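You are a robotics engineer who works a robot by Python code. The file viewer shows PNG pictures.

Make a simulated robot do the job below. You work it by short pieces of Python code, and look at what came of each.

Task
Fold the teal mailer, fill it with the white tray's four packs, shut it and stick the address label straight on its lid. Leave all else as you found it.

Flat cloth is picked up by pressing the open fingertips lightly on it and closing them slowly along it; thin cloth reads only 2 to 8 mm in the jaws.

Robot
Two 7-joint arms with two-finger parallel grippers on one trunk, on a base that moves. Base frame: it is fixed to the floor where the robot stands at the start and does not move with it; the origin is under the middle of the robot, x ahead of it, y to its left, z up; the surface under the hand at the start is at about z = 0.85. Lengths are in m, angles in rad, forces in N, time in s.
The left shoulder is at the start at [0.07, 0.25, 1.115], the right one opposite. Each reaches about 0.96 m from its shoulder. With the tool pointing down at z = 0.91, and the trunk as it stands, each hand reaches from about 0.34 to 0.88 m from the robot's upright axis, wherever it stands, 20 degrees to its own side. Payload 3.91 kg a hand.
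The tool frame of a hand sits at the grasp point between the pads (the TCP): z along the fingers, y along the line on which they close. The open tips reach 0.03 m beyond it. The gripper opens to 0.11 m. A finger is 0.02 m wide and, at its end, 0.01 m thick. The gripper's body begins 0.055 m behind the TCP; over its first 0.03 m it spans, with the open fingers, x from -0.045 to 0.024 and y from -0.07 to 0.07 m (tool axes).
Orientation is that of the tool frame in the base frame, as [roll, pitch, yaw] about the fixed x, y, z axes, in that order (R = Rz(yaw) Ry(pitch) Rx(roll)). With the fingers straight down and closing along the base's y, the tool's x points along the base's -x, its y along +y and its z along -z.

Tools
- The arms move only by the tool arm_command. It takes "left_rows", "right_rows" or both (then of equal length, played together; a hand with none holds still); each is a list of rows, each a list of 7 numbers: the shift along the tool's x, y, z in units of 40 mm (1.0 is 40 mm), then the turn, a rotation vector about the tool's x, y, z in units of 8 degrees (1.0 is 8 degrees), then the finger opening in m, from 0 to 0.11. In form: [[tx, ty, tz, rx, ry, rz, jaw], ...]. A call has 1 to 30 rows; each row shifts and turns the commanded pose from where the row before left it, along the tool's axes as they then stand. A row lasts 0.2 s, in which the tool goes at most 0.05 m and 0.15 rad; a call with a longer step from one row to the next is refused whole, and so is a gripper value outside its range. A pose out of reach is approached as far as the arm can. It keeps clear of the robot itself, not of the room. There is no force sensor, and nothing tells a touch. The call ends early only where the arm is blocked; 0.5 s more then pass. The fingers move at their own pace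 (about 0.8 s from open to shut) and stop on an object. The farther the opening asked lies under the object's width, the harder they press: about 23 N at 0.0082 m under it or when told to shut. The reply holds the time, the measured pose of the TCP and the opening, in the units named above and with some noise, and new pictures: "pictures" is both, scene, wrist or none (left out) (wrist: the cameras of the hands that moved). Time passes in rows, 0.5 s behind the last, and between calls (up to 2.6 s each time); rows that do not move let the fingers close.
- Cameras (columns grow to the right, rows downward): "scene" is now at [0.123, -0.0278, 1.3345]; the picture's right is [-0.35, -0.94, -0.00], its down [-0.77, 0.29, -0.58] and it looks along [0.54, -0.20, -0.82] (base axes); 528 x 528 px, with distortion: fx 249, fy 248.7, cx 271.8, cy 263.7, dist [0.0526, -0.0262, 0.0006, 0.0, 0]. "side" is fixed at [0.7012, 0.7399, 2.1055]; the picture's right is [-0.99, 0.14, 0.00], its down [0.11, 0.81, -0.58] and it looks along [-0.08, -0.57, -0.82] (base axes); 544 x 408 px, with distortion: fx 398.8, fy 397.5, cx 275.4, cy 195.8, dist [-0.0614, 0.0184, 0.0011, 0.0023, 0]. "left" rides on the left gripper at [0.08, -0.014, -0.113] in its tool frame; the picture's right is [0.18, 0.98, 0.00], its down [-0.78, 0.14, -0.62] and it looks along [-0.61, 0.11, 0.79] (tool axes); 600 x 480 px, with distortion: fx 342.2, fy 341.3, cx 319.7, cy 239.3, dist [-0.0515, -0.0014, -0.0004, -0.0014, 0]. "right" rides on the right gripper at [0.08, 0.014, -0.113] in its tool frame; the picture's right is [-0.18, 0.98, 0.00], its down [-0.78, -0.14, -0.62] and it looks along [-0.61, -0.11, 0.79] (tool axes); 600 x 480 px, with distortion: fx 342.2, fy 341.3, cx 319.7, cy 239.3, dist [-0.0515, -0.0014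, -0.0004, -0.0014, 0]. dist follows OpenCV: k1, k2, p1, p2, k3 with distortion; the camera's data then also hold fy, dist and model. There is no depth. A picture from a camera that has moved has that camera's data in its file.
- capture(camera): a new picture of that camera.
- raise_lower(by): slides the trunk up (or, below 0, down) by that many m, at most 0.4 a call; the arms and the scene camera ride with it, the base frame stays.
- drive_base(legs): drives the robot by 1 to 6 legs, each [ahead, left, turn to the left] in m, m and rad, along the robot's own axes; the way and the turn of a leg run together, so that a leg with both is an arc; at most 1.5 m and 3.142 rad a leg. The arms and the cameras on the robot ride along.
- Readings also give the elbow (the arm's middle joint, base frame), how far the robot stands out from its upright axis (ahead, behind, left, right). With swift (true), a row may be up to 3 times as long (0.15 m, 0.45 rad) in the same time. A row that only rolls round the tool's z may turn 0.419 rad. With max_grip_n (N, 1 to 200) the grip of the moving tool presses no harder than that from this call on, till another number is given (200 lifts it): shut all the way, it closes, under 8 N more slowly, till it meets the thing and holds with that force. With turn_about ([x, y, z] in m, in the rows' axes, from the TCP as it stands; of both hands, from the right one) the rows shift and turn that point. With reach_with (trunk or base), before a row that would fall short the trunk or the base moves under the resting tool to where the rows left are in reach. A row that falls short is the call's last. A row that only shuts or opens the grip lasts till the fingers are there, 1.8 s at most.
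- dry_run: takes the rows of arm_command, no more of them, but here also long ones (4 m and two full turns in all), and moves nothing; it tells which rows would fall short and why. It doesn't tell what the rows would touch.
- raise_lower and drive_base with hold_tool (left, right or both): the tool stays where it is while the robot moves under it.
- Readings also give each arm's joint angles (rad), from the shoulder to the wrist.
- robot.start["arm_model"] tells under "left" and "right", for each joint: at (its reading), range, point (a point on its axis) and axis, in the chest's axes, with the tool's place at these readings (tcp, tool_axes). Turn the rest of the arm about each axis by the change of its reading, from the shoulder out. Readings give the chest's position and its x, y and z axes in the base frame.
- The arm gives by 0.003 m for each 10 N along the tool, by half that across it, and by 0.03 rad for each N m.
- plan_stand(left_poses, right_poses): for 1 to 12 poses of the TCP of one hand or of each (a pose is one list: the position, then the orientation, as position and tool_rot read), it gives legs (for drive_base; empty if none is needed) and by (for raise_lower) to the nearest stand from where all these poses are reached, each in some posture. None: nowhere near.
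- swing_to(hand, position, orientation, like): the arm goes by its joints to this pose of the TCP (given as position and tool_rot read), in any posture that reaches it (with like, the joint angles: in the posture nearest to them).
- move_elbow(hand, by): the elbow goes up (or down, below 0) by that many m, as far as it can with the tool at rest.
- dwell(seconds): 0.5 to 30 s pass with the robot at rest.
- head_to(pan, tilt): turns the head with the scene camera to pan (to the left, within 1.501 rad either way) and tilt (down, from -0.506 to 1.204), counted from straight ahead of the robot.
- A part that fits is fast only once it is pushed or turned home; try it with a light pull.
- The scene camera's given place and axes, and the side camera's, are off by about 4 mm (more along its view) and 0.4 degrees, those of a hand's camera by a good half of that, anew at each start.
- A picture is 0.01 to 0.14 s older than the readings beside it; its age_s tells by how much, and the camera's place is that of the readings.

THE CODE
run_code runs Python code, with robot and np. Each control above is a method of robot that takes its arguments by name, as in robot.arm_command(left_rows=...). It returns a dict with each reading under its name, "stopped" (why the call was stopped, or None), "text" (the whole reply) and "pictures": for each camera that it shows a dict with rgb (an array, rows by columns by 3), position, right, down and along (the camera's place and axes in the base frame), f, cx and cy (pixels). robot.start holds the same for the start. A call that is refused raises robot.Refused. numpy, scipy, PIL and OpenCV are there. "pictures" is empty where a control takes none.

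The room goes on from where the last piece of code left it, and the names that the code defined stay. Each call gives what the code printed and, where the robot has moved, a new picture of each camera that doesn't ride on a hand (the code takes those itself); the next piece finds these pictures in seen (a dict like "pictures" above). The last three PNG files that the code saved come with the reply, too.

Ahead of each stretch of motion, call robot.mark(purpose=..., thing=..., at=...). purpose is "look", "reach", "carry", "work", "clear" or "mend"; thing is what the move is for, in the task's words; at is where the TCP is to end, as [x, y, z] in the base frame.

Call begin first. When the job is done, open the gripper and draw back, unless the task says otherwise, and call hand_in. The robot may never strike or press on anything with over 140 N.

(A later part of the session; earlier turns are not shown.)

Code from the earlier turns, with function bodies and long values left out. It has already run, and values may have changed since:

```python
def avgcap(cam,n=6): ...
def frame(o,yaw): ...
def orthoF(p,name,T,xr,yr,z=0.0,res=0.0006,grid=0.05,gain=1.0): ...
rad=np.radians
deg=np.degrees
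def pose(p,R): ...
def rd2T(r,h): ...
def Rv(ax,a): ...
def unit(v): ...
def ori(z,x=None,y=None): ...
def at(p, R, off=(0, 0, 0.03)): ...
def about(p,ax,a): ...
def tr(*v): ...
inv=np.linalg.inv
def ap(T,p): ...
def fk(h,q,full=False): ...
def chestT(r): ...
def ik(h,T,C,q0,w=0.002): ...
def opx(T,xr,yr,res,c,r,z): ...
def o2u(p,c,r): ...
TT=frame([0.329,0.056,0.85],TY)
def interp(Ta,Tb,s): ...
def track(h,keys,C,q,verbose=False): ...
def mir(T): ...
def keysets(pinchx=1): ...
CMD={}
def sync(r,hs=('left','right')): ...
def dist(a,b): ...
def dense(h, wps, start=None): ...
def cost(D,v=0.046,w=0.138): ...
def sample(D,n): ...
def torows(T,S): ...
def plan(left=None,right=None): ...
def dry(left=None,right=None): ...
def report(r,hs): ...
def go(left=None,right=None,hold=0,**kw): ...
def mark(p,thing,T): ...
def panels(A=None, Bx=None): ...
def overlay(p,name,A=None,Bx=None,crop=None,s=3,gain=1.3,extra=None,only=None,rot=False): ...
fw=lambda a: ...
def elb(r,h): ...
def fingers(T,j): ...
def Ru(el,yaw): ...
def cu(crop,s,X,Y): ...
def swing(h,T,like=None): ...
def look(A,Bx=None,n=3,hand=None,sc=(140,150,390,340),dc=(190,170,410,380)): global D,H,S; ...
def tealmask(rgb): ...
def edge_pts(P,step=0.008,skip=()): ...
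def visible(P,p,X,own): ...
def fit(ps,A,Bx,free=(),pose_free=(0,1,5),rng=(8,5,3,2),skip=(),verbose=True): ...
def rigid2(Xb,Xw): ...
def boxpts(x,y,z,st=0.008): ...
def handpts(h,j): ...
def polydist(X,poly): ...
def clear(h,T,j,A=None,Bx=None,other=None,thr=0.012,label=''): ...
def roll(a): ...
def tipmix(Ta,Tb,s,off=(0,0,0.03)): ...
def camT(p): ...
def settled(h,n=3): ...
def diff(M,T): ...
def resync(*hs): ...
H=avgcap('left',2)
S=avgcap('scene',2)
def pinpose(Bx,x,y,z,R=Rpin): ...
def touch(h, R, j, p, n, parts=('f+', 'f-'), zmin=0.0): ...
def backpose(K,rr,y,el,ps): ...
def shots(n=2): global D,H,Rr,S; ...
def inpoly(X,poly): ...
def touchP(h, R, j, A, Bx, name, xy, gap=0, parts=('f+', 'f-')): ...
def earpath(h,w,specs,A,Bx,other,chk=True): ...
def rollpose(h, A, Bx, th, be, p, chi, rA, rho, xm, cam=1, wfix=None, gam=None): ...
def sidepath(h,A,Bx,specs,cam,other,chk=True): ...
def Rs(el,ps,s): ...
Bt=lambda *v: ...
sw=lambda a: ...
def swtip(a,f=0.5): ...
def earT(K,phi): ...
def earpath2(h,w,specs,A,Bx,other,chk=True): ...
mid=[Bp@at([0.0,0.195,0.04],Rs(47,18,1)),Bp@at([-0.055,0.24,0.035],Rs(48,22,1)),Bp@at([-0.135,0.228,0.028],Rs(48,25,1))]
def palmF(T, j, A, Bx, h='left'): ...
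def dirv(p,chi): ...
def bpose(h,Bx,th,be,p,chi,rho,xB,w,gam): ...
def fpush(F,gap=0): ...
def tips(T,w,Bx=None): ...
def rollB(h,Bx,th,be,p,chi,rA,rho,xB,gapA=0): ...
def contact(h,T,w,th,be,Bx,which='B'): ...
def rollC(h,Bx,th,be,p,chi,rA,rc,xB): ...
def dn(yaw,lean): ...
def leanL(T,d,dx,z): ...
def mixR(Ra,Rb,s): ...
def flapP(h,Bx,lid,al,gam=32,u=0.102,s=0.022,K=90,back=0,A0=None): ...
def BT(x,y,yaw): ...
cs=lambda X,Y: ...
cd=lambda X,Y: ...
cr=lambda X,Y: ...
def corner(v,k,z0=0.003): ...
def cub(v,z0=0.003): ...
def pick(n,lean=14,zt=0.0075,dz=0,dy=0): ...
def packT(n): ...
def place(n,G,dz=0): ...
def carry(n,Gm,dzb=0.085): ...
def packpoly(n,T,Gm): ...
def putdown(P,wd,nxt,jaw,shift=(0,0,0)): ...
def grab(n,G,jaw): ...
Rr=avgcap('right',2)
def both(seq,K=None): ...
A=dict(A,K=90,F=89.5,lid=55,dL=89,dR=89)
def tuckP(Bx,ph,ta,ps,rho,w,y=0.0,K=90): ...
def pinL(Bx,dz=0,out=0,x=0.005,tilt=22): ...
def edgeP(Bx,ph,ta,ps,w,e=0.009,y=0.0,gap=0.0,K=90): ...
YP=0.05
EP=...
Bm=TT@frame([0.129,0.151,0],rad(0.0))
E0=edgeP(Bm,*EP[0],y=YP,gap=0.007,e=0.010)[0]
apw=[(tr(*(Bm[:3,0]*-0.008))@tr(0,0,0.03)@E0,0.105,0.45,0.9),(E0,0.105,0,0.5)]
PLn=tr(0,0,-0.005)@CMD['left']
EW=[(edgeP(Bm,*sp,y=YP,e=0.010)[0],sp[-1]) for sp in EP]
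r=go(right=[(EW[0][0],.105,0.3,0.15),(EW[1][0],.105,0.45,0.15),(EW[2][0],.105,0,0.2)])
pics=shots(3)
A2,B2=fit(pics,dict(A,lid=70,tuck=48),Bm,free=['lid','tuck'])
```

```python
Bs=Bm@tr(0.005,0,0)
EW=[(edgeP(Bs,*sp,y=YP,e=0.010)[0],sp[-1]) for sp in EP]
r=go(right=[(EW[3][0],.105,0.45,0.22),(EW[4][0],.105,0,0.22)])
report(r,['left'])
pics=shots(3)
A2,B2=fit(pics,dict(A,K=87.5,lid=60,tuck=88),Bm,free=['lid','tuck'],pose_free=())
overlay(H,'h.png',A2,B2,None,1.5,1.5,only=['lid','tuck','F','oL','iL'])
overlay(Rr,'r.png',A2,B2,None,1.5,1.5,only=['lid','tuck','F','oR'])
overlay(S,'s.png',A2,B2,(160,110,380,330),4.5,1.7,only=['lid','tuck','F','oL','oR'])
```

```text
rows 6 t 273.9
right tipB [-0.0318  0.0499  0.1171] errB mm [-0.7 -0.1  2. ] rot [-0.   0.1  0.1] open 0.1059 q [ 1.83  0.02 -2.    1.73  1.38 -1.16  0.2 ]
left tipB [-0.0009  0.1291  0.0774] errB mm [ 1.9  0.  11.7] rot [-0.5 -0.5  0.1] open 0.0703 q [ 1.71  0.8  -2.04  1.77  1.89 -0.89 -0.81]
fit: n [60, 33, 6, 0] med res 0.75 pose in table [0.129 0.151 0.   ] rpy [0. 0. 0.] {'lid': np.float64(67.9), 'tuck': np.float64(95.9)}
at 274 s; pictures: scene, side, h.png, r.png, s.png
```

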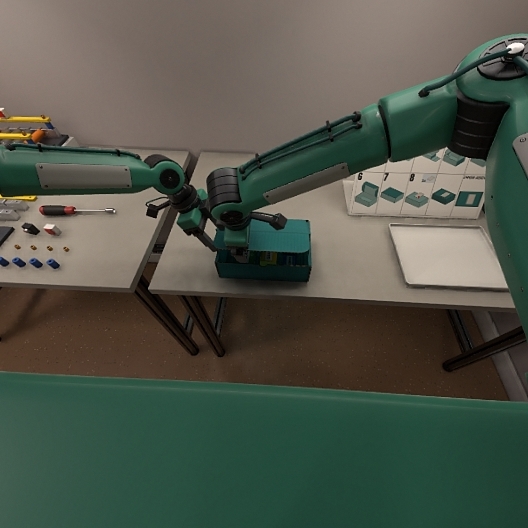

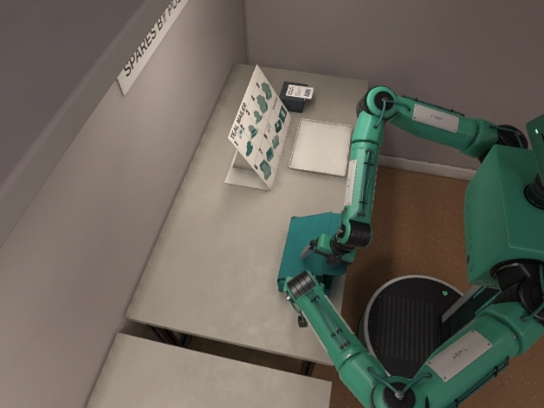

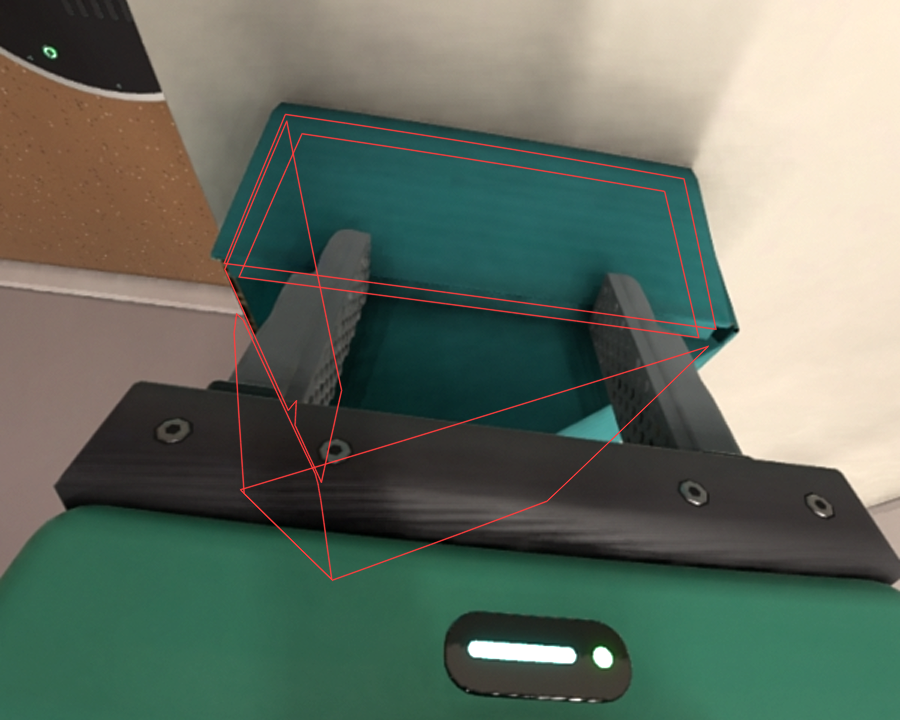

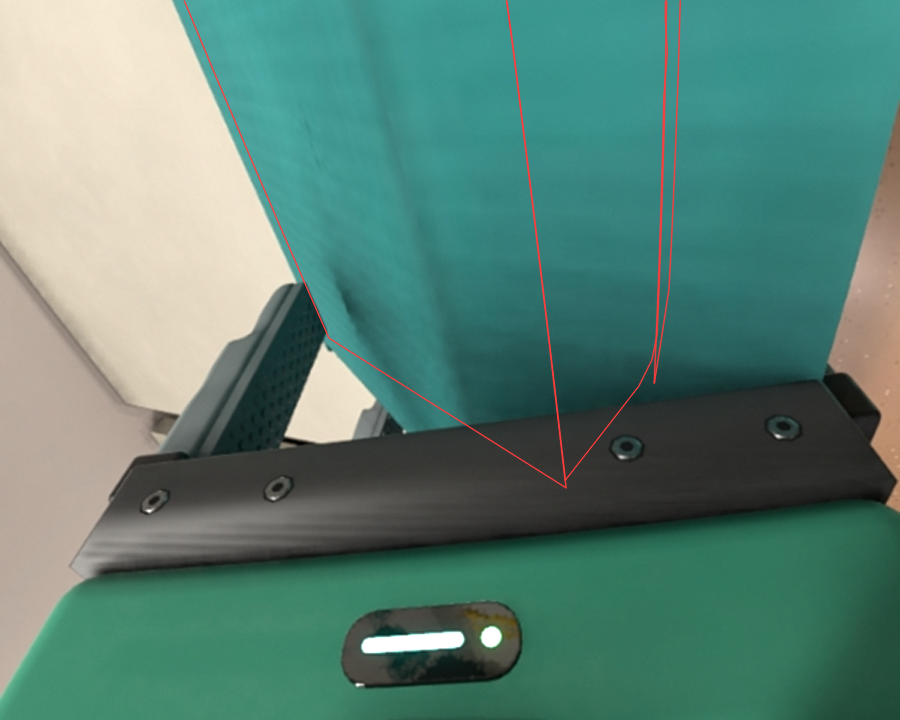

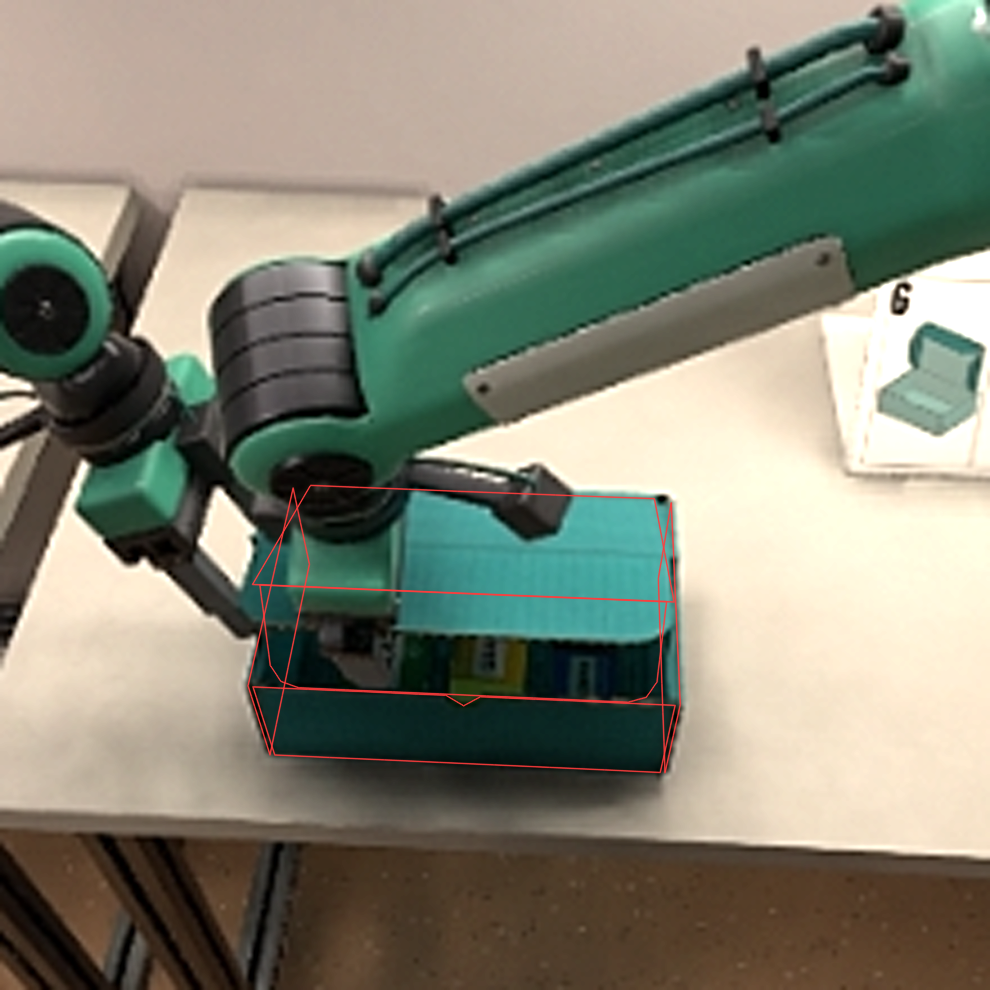

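```python
best=None
for l,t in((54,35),(52,28),(56,42)):
    A2,B2=fit(pics,dict(A,K=87.5,lid=l,tuck=t),Bm,free=['lid','tuck'],pose_free=())
A2,B2=fit(pics,A2,Bm,free=['lid','tuck','K'],pose_free=(),rng=(3,2))
overlay(H,'h.png',A2,B2,None,1.5,1.5,only=['lid','tuck','F','oL','iL','dL'])
overlay(Rr,'r.png',A2,B2,None,1.5,1.5,only=['lid','tuck','F','oR'])
overlay(S,'s.png',A2,B2,(160,110,380,330),4.5,1.7,only=['lid','tuck','F','oL','oR'])
M=settled('right',2)[0]
P_,TS_=panels(A2,Bm)
print('tip in tool',ap(inv(M),ap(TS_['tuck'],[.383,YP,.0015])),'crease',ap(inv(M),ap(TS_['tuck'],[.315,YP,.0015])),ap(inv(Bm),ap(TS_['tuck'],[[.383,YP,.0015],[.315,YP,.0015]])))
clear('right',M,0.105,A2,Bm,thr=0.012)
```

```text
fit: n [86, 42, 7, 5] med res 0.38 pose in table [0.129 0.151 0.   ] rpy [0. 0. 0.] {'lid': np.float64(58.3), 'tuck': np.float64(26.4)}
fit: n [86, 42, 7, 5] med res 0.38 pose in table [0.129 0.151 0.   ] rpy [0. 0. 0.] {'lid': np.float64(58.3), 'tuck': np.float64(26.4)}
fit: n [86, 42, 7, 5] med res 0.38 pose in table [0.129 0.151 0.   ] rpy [0. 0. 0.] {'lid': np.float64(58.3), 'tuck': np.float64(26.3)}
fit: n [85, 43, 7, 5] med res 0.38 pose in table [0.129 0.151 0.   ] rpy [0. 0. 0.] {'lid': np.float64(57.2), 'tuck': np.float64(28.0), 'K': np.float64(88.1)}
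tip in tool [ 0.0011  0.0566 -0.0544] crease [ 0.0015 -0.0036 -0.0228] [[-0.1146  0.05    0.1751]
 [-0.0471  0.05    0.1672]]
 f+/tuck -1, f-/lid 9, body/tuck 1
at 274 s; pictures: h.png, r.png, s.png
```

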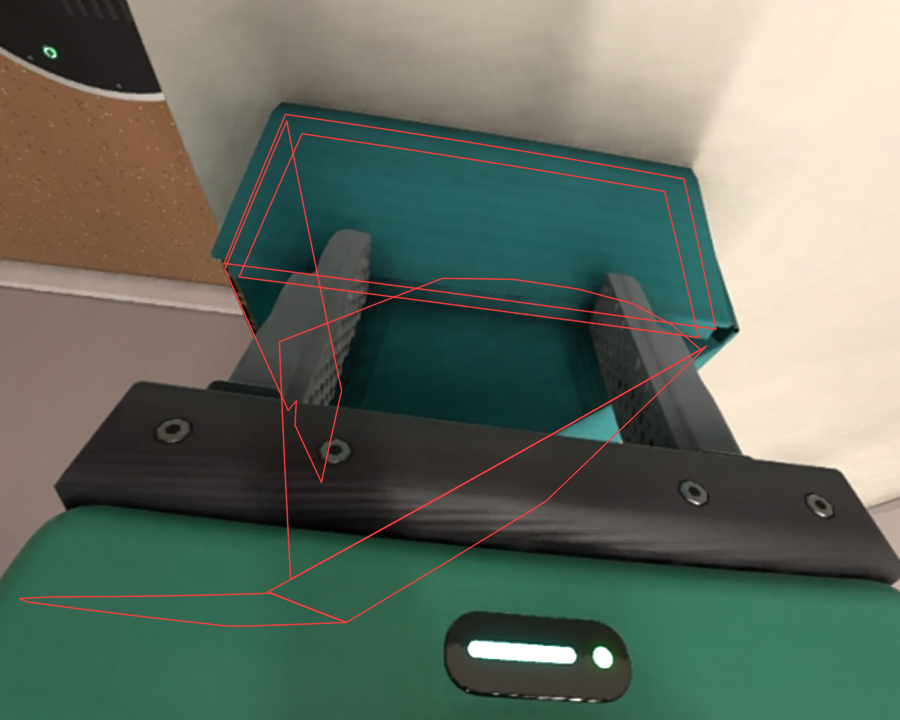

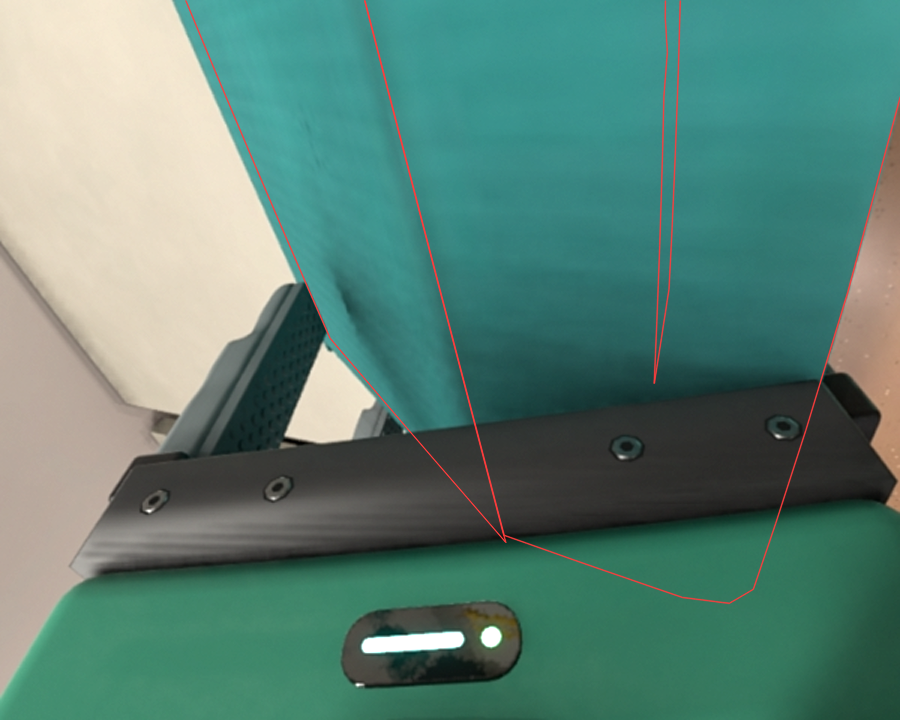

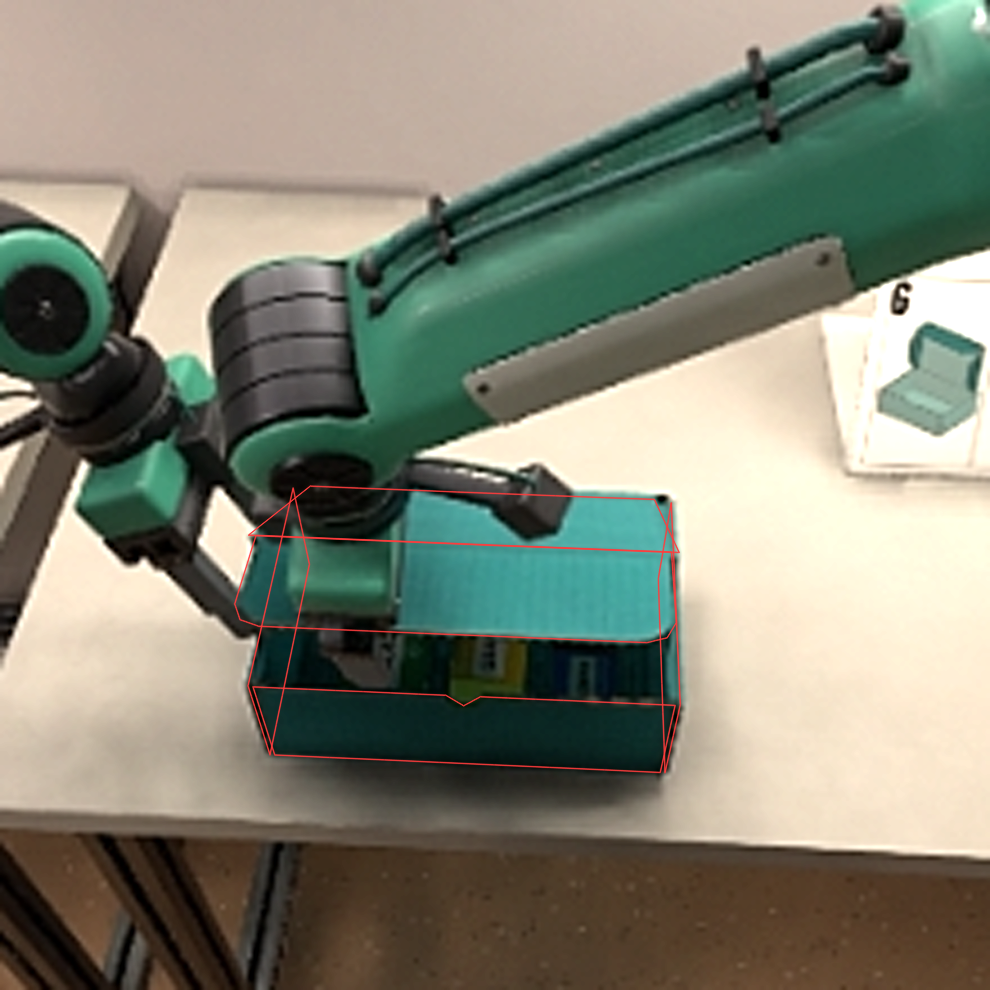

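```python
from scipy.optimize import brentq
def edgeS(ph,ta,gapA,w=0.108,e=0.008,K=87.7,gap=0,Bx_=None):
    Bx_=Bm if Bx_ is None else Bx_
    ps=brentq(lambda p:edgeP(Bx_,ph,ta,p,w,e=e,y=YP,K=K)[1][1]-gapA,-30,40,xtol=0.05)
    T,g,a=edgeP(Bx_,ph,ta,ps,w,e=e,y=YP,K=K,gap=gap);return T,ps,g,a
ES=[(34.7,28,.006),(35,40,.003),(35,52,.003),(35,65,.0025),(35,80,.002),(34.5,95,.0015),(33.5,106,.001),(31,111,0.0005)]
for sp in ES:
    T,ps,g,a=edgeS(*sp);E=ap(inv(Bm),panels(a,Bm)[0]['tuck'][3])
    print(sp,'psi %.1f'%ps,tips(T,.108,Bm).tolist(),g,'edge',np.round(E[[0,2]],4),'dir to O %.0f'%deg(np.arctan2(.0765-E[2],.084-E[0])))
    clear('right',T,.108,a,Bm,other=(CMD['left'],0.07),thr=0.008,label='      ')
T0_,ps,g,a=edgeS(*ES[0],gap=0.005)
off=tr(*(Bm[:3,0]*-0.004))
mid=off@tr(0,0,0.004)@tipmix(CMD['right'],T0_,0.5)
apw=[(off@tr(0,0,0.008)@CMD['right'],.108,0.45,0.4),(mid,.108,0.45,0.7),(T0_,.108,0,0.5)]
for i,(T,j) in enumerate(plan(right=apw)['right']): clear('right',T,j,A2,Bm,other=(CMD['left'],0.07),thr=0.012,label=str(i))
_=dry(right=apw+[(edgeS(*sp)[0],.108,0.4,0.3) for sp in ES])
```

```text
Traceback (most recent call last):
  File "code121", line 8, in <module>
    T,ps,g,a=edgeS(*sp);E=ap(inv(Bm),panels(a,Bm)[0]['tuck'][3])
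             ~~~~~^^^^^
  File "code121", line 4, in edgeS
    ps=brentq(lambda p:edgeP(Bx_,ph,ta,p,w,e=e,y=YP,K=K)[1][1]-gapA,-30,40,xtol=0.05)
  File "code121", line 4, in <lambda>
    ps=brentq(lambda p:edgeP(Bx_,ph,ta,p,w,e=e,y=YP,K=K)[1][1]-gapA,-30,40,xtol=0.05)
                       ~~~~~^^^^^^^^^^^^^^^^^^^^^^^^^^^^
  File "code116", line 7, in edgeP
    LA=ap(inv(TS['lid'])@T,handpts('right',w)['f-']);LA=LA[LA[:,0]<.316];k=LA[:,2].argmax()
                                                                           ~~~~~~~~~~~~~~^^
ValueError: attempt to get argmax of an empty sequence
at 274 s; pictures: none, as the robot has not moved
```

```python
def edgeS(ph,ta,gapA,w=0.108,e=0.008,K=87.7,gap=0,Bx_=None):
    Bx_=Bm if Bx_ is None else Bx_
    ps=brentq(lambda p:edgeP(Bx_,ph,ta,p,w,e=e,y=YP,K=K)[1][1]-gapA,-22,22,xtol=0.05)
    T,g,a=edgeP(Bx_,ph,ta,ps,w,e=e,y=YP,K=K,gap=gap);return T,ps,g,a
for sp in ES:
    T,ps,g,a=edgeS(*sp);E=ap(inv(Bm),panels(a,Bm)[0]['tuck'][3])
    print(sp,'psi %.1f'%ps,tips(T,.108,Bm).tolist(),g,'edge',np.round(E[[0,2]],4),'dir to O %.0f'%deg(np.arctan2(.0765-E[2],.084-E[0])))
    clear('right',T,.108,a,Bm,other=(CMD['left'],0.07),thr=0.008,label='      ')
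T0_,ps,g,a=edgeS(*ES[0],gap=0.005)
off=tr(*(Bm[:3,0]*-0.004))
mid=off@tr(0,0,0.004)@tipmix(CMD['right'],T0_,0.5)
apw=[(off@tr(0,0,0.008)@CMD['right'],.108,0.45,0.4),(mid,.108,0.45,0.7),(T0_,.108,0,0.5)]
for i,(T,j) in enumerate(plan(right=apw)['right']): clear('right',T,j,A2,Bm,other=(CMD['left'],0.07),thr=0.012,label=str(i))
_=dry(right=apw+[(edgeS(*sp)[0],.108,0.4,0.3) for sp in ES])
```

```text
(34.7, 28, 0.006) psi -9.9 [[-0.1204, 0.05, 0.1694], [-0.0041, 0.05, 0.1492]] [0.1184 0.006 ] edge [-0.1142  0.1749] dir to O -26
       f+/tuck 0, f-/lid 6
(35, 40, 0.003) psi -5.0 [[-0.1198, 0.05, 0.1557], [-0.0022, 0.05, 0.1453]] [0.1145 0.003 ] edge [-0.114   0.1617] dir to O -23
       f+/tuck 0, f-/lid 3
(35, 52, 0.003) psi 1.1 [[-0.1165, 0.05, 0.1411], [0.0014, 0.05, 0.1434]] [0.1101 0.003 ] edge [-0.1113  0.1478] dir to O -20
       f+/tuck 0, f-/lid 3
(35, 65, 0.0025) psi 6.1 [[-0.11, 0.05, 0.1264], [0.0073, 0.05, 0.139]] [0.1025 0.0025] edge [-0.1051  0.1336] dir to O -17
       f+/tuck 0, f-/lid 3
(35, 80, 0.002) psi 9.7 [[-0.099, 0.05, 0.1119], [0.0174, 0.05, 0.1317]] [0.0898 0.002 ] edge [-0.0943  0.1196] dir to O -14
       f+/tuck 0, f-/lid 2
(34.5, 95, 0.0015) psi 10.6 [[-0.0853, 0.05, 0.0993], [0.0307, 0.05, 0.121]] [0.0727 0.0015] edge [-0.0805  0.1073] dir to O -11
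       f+/tuck 1, f-/lid 2
(33.5, 106, 0.001) psi 9.8 [[-0.074, 0.05, 0.0911], [0.0422, 0.05, 0.1112]] [0.0577 0.001 ] edge [-0.069   0.0993] dir to O -8
       f+/tuck 1, f-/lid 1
(31, 111, 0.0005) psi 10.8 [[-0.069, 0.05, 0.0828], [0.0469, 0.05, 0.105]] [0.0502 0.0005] edge [-0.0641  0.0914] dir to O -6
       f+/F 8, f+/tuck 1, f-/lid 1
0 f+/tuck -0, body/tuck 8
1 f+/tuck -1, f-/lid 11
2 f+/tuck -0, f-/lid 9
3 f+/tuck -1, f-/lid 7
4 f+/tuck 2, f-/lid 5
5 f+/tuck 3, f-/lid 4
dry n=15: every row is in reach
at 274 s; pictures: scene, side
```

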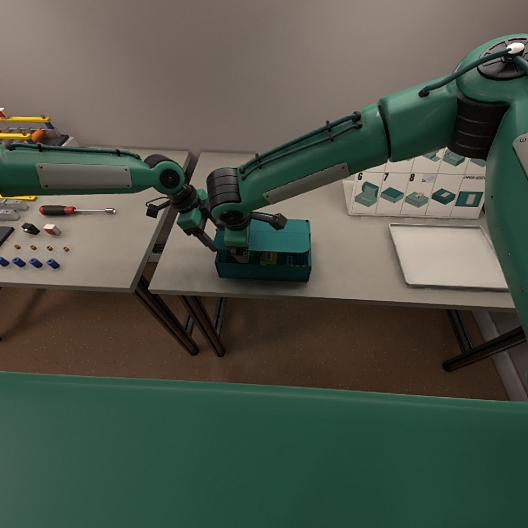

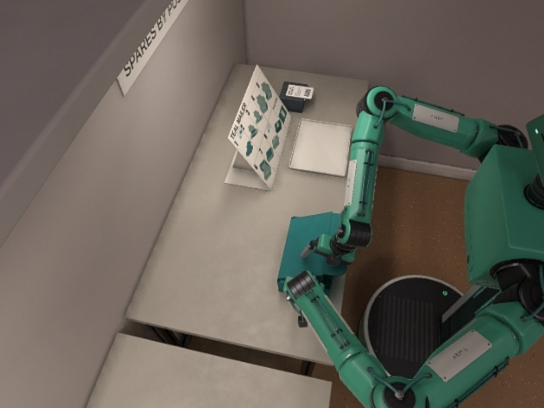

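```python
off=tr(*(Bm[:3,0]*-0.014))
T0_=tr(0,0,0.004)@edgeS(*ES[0],gap=0.009)[0]
mid=off@tr(0,0,0.010)@tipmix(CMD['right'],T0_,0.55)
apw=[(off@tr(0,0,0.010)@CMD['right'],.108,0.4,0.4),(mid,.108,0.45,0.7),(T0_,.108,0,0.5)]
for i,(T,j) in enumerate(plan(right=apw)['right']): clear('right',T,j,A2,Bm,other=(CMD['left'],0.07),thr=0.012,label=str(i))
mark('mend','teal mailer: take the tuck flap\'s edge on the pad again',T0_)
r=go(right=apw)
pics=shots(3)
A2,B2=fit(pics,dict(A,K=88.5,lid=57,tuck=26),Bm,free=['lid','tuck','K'],pose_free=())
M=settled('right',2)[0]
overlay(H,'h.png',A2,B2,None,1.5,1.5,only=['lid','tuck','F','oL','iL','dL'])
overlay(Rr,'r.png',A2,B2,None,1.5,1.5,only=['lid','tuck','F','oR'],extra=fingers(M,0.108))
overlay(S,'s.png',A2,B2,(160,110,380,330),4.5,1.7,only=['lid','tuck','F','oL','oR'])
P_,TS_=panels(A2,Bm)
print('tip in tool',ap(inv(M),ap(TS_['tuck'],[.383,YP,.0015])),ap(inv(Bm),ap(TS_['tuck'],[[.383,YP,.0015],[.315,YP,.0015]])))
```

```text
0 f+/tuck 0, f-/lid 9, body/tuck 4
1 f+/tuck 4, f-/lid 10
2 f+/tuck 4, f-/lid 9
3 f+/tuck 5, f-/lid 9
4 f+/tuck 6, f-/lid 7
5 f+/tuck 7, f-/lid 6
6 f+/tuck 8, f-/lid 6
rows 7 t 275.5
right tipB [-0.0711  0.0499  0.1661] errB mm [-0.  -0.1  1.3] rot [-0.  -0.1 -0. ] open 0.1096 q [ 1.76  0.07 -1.79  1.52  1.94 -1.4  -0.19]
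fit: n [87, 54, 6, 22] med res 0.40 pose in table [0.129 0.151 0.   ] rpy [0. 0. 0.] {'lid': np.float64(60.1), 'tuck': np.float64(21.9), 'K': np.float64(86.6)}
tip in tool [-0.0004  0.0428  0.0261] [[-0.1141  0.05    0.1771]
 [-0.0474  0.05    0.1636]]
at 276 s; pictures: scene, side, h.png, r.png, s.png
```

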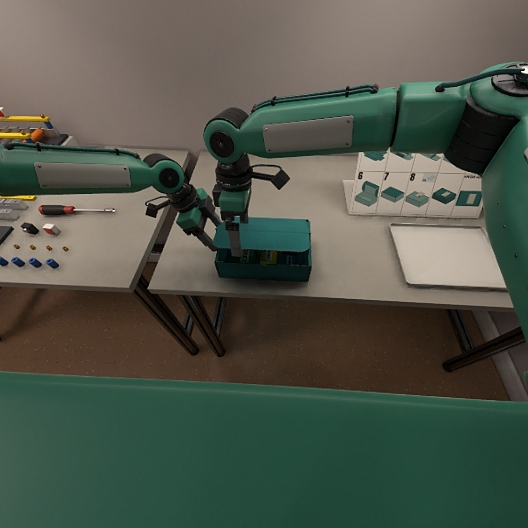

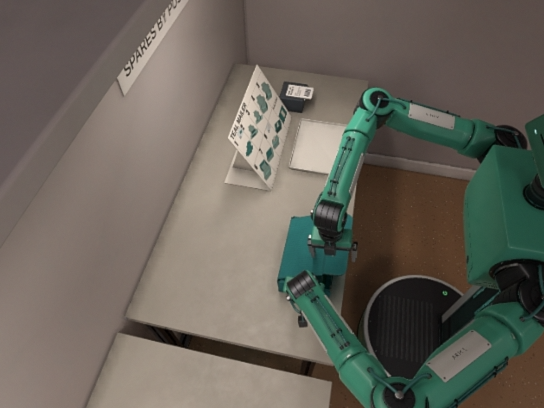

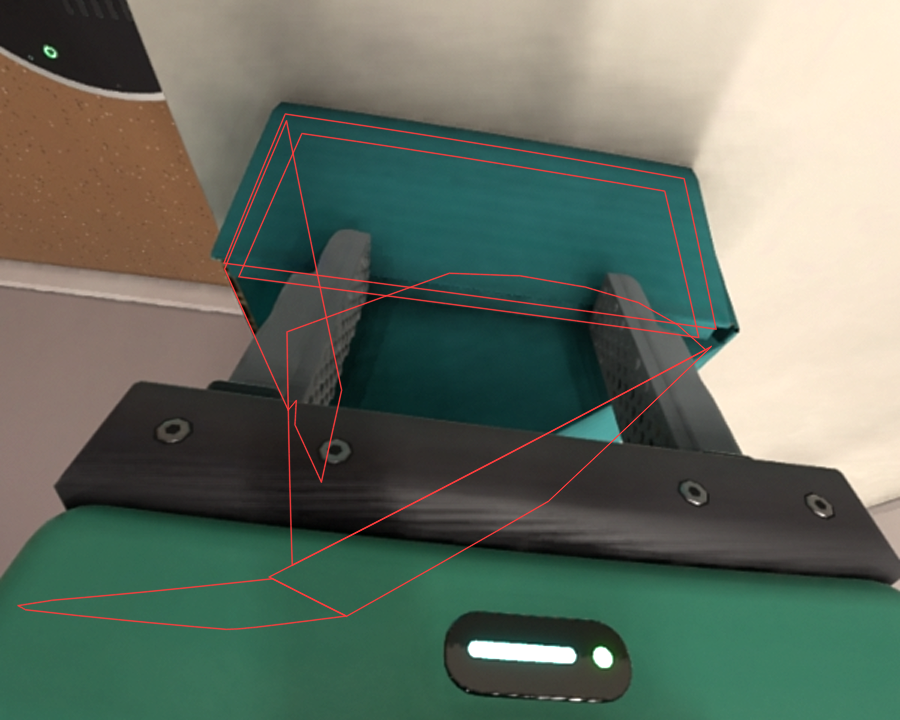

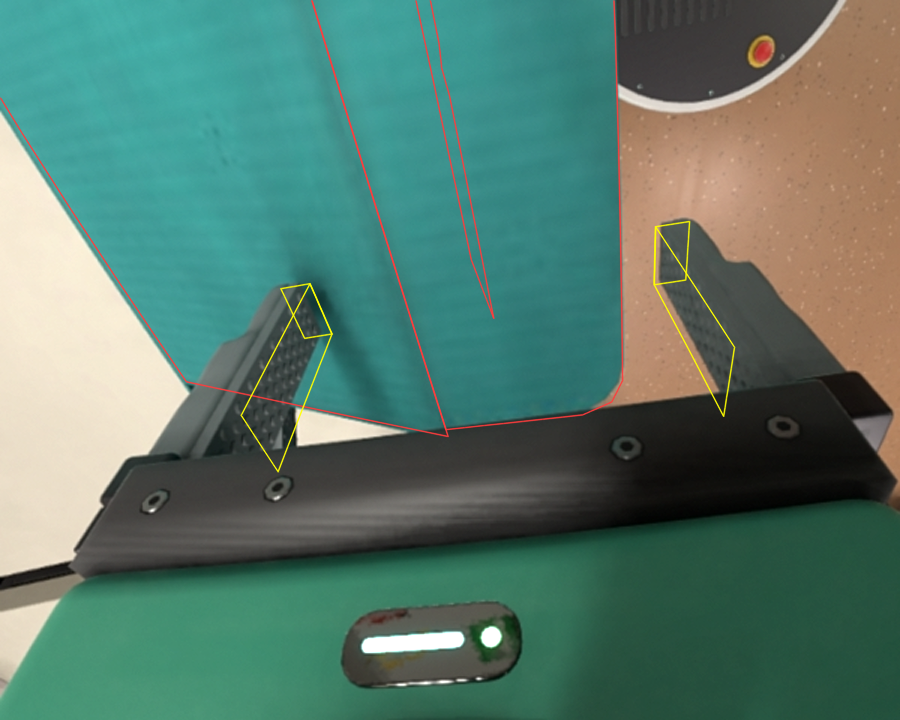

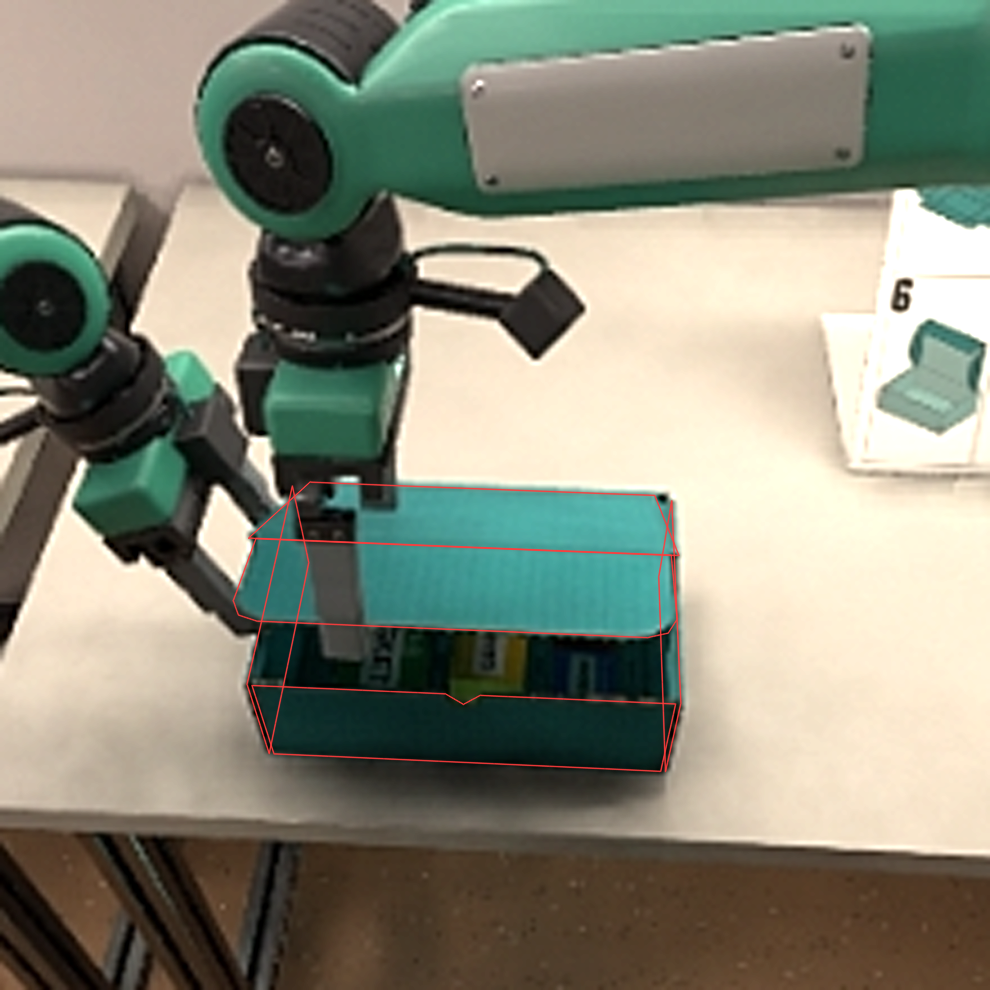

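```python
ES=[(33.3,22,.004),(33.8,36,.003),(34.3,50,.003),(34.8,65,.0025),(35,80,.002),(34.5,95,.0015),(33.5,106,.001),(31,111,0.0005)]
EW=[edgeS(*sp,K=86.8,w=0.109) for sp in ES]
print([round(x[1],1) for x in EW])
pre=edgeS(*ES[0],K=86.8,gap=0.004,w=0.109)[0]
mark('work','teal mailer: fold the tuck flap in by its edge',EW[6][0])
r=go(right=[(pre,.108,0.3,0.15),(EW[0][0],.108,0.3,0.12),(EW[1][0],.108,0.45,0.15),(EW[2][0],.108,0.45,0.2),(EW[3][0],.108,0,0.2)])
pics=shots(3)
A2,B2=fit(pics,dict(A,K=86.8,lid=58.5,tuck=60),Bm,free=['lid','tuck'],pose_free=())
M=settled('right',2)[0]
overlay(H,'h.png',A2,B2,None,1.5,1.5,only=['lid','tuck','F','oL','iL','dL'])
overlay(Rr,'r.png',A2,B2,None,1.5,1.5,only=['lid','tuck','F','oR'],extra=fingers(M,0.108))
overlay(S,'s.png',A2,B2,(160,110,380,330),4.5,1.7,only=['lid','tuck','F','oL','oR'])
P_,TS_=panels(A2,Bm)
print('tip in tool',ap(inv(M),ap(TS_['tuck'],[.383,YP,.0015])),ap(inv(Bm),ap(TS_['tuck'],[[.383,YP,.0015],[.315,YP,.0015]])))
```

```text
[-13.4, -6.3, 0.5, 5.9, 9.2, 10.2, 9.4, 10.4]
rows 13 t 278.4
right tipB [-0.0518  0.0501  0.1334] errB mm [-1.8  0.   1.6] rot [0.2 0.4 0.4] open 0.1096 q [ 1.8   0.06 -1.9   1.64  1.68 -1.24 -0.04]
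fit: n [83, 44, 7, 14] med res 0.49 pose in table [0.129 0.151 0.   ] rpy [0. 0. 0.] {'lid': np.float64(57.8), 'tuck': np.float64(53.4)}
tip in tool [-0.0003  0.0555  0.0106] [[-0.1091  0.05    0.1476]
 [-0.0444  0.05    0.1686]]
at 278 s; pictures: scene, side, h.png, r.png, s.png
```

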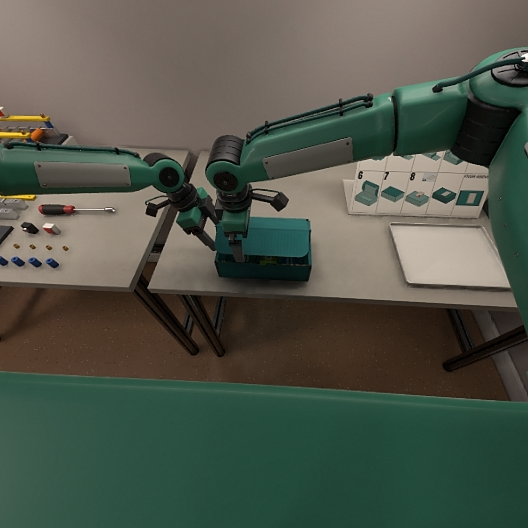

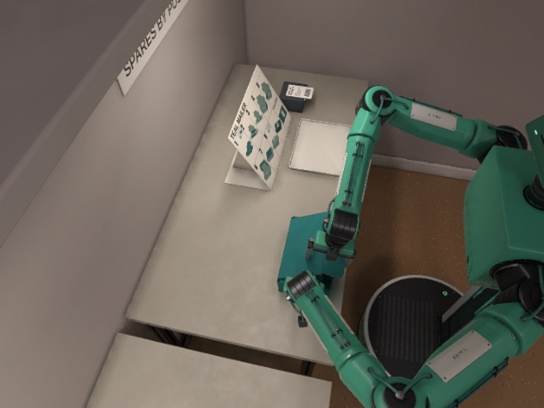

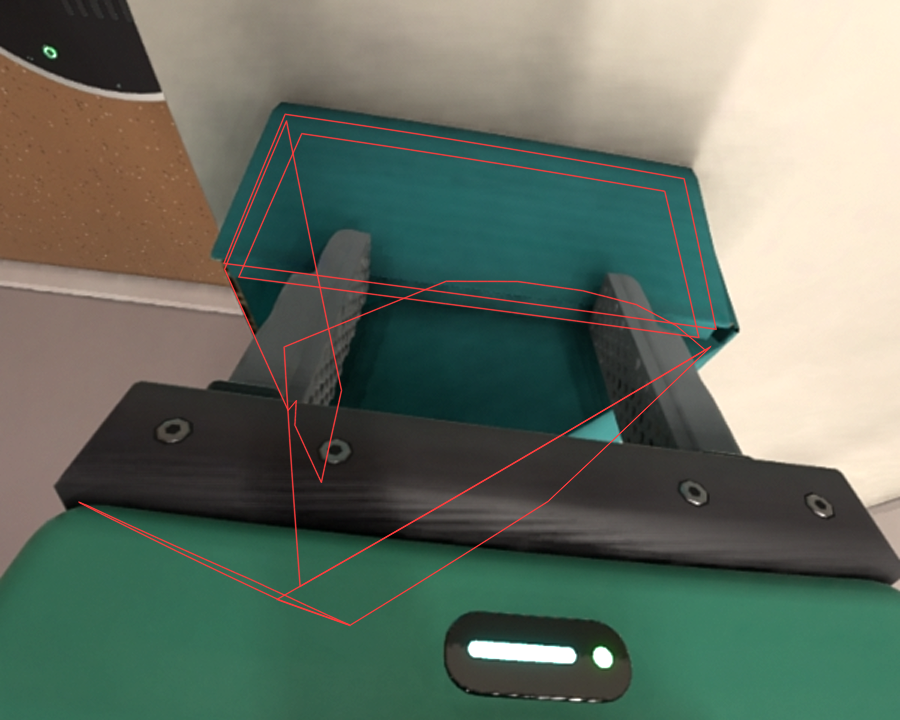

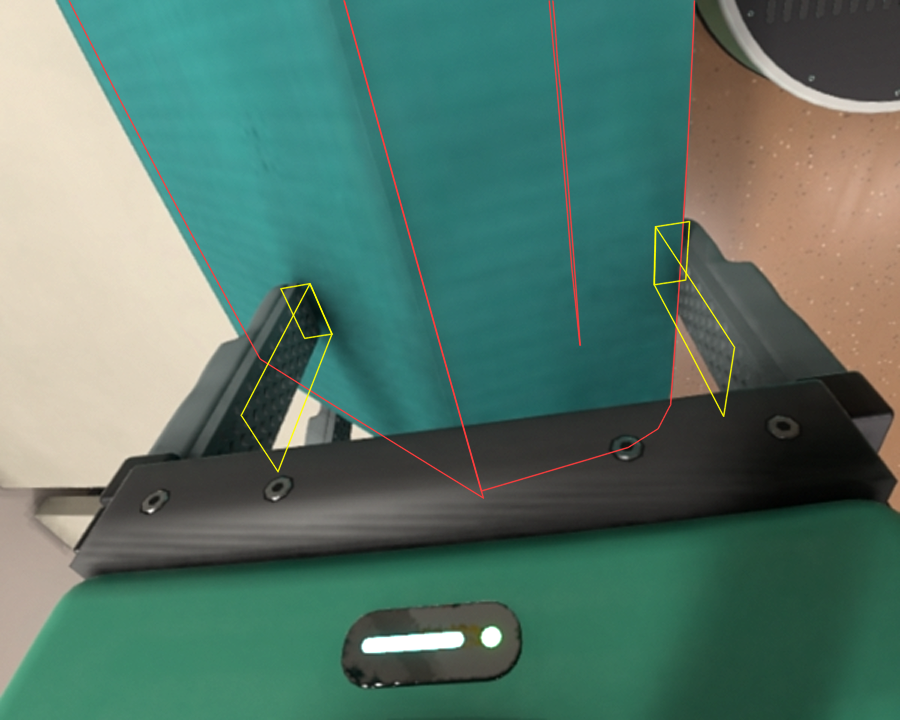

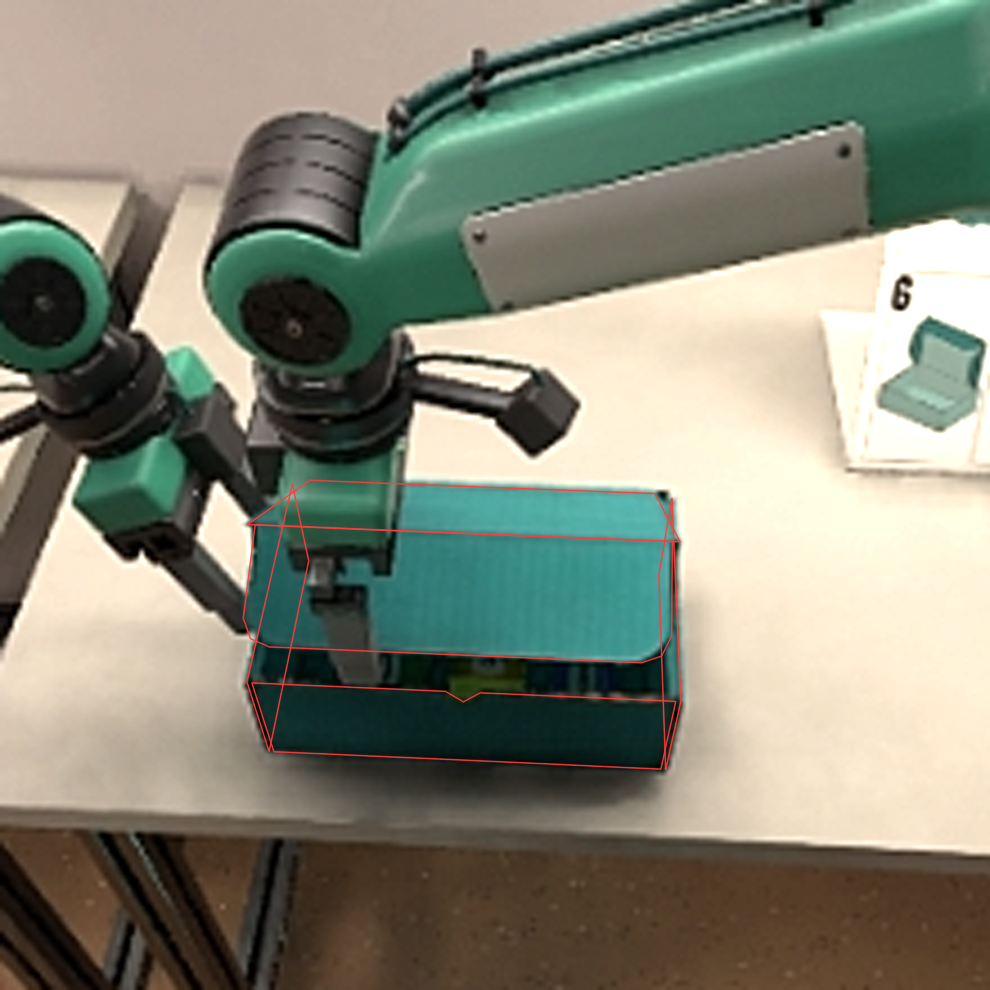

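```python
ES2=[(35.3,66,0.0),(35.3,80,-0.001),(35.3,94,-0.001),(35.3,106,-0.001)]
EW2=[edgeS(*sp,K=86.8,w=0.109,e=0.019) for sp in ES2]
for x in EW2:
    print(round(x[1],1),tips(x[0],.109,Bm).tolist(),np.round(ap(inv(Bm),panels(x[3],Bm)[0]['tuck'][3])[[0,2]],4));clear('right',x[0],.109,x[3],Bm,other=(CMD['left'],0.07),thr=0.008,label='      ')
r=go(right=[(EW2[0][0],.108,0.45,0.2),(EW2[1][0],.108,0.45,0.2),(EW2[2][0],.108,0,0.2)])
pics=shots(3)
A2,B2=fit(pics,dict(A,K=86.8,lid=58,tuck=90),Bm,free=['lid','tuck'],pose_free=())
M=settled('right',2)[0]
overlay(H,'h.png',A2,B2,None,1.5,1.5,only=['lid','tuck','F','oL','iL','dL'])
overlay(Rr,'r.png',A2,B2,None,1.5,1.5,only=['lid','tuck','F','oR'],extra=fingers(M,0.108))
overlay(S,'s.png',A2,B2,(160,110,380,330),4.5,1.7,only=['lid','tuck','F','oL','oR'])
P_,TS_=panels(A2,Bm)
print('tip in tool',ap(inv(M),ap(TS_['tuck'],[.383,YP,.0015])),ap(inv(Bm),ap(TS_['tuck'],[[.383,YP,.0015],[.315,YP,.0015]])),tips(M,.109,Bm))
```

```text
9.3 [[-0.1057, 0.05, 0.1153], [0.0118, 0.05, 0.1345]] [-0.103   0.1335]
       f+/tuck 1, f-/lid 0
12.0 [[-0.0949, 0.05, 0.1019], [0.0215, 0.05, 0.1266]] [-0.0929  0.1204]
       f+/tuck 1, f-/lid -1
12.8 [[-0.0819, 0.05, 0.0913], [0.0342, 0.05, 0.1176]] [-0.0799  0.1102]
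       f+/tuck 1, f-/lid -1
11.4 [[-0.0696, 0.05, 0.085], [0.047, 0.05, 0.1084]] [-0.0671  0.1041]
       f+/tuck 1, f-/lid -1, body/lid 7, body/tuck 7
rows 6 t 280.0
right tipB [-0.0243  0.0512  0.108 ] errB mm [-0.8  1.2  3.5] rot [ 0.1 -0.7  0.3] open 0.1092 q [ 1.79  0.03 -1.97  1.63  1.52 -1.17  0.04]
fit: n [86, 36, 8, 8] med res 0.37 pose in table [0.129 0.151 0.   ] rpy [0. 0. 0.] {'lid': np.float64(55.7), 'tuck': np.float64(88.5)}
tip in tool [0.0013 0.0535 0.0053] [[-0.0837  0.05    0.1204]
 [-0.0409  0.05    0.1733]] [[-0.0838  0.0514  0.095 ]
 [ 0.032   0.0516  0.1227]]
at 280 s; pictures: scene, side, h.png, r.png, s.png
```

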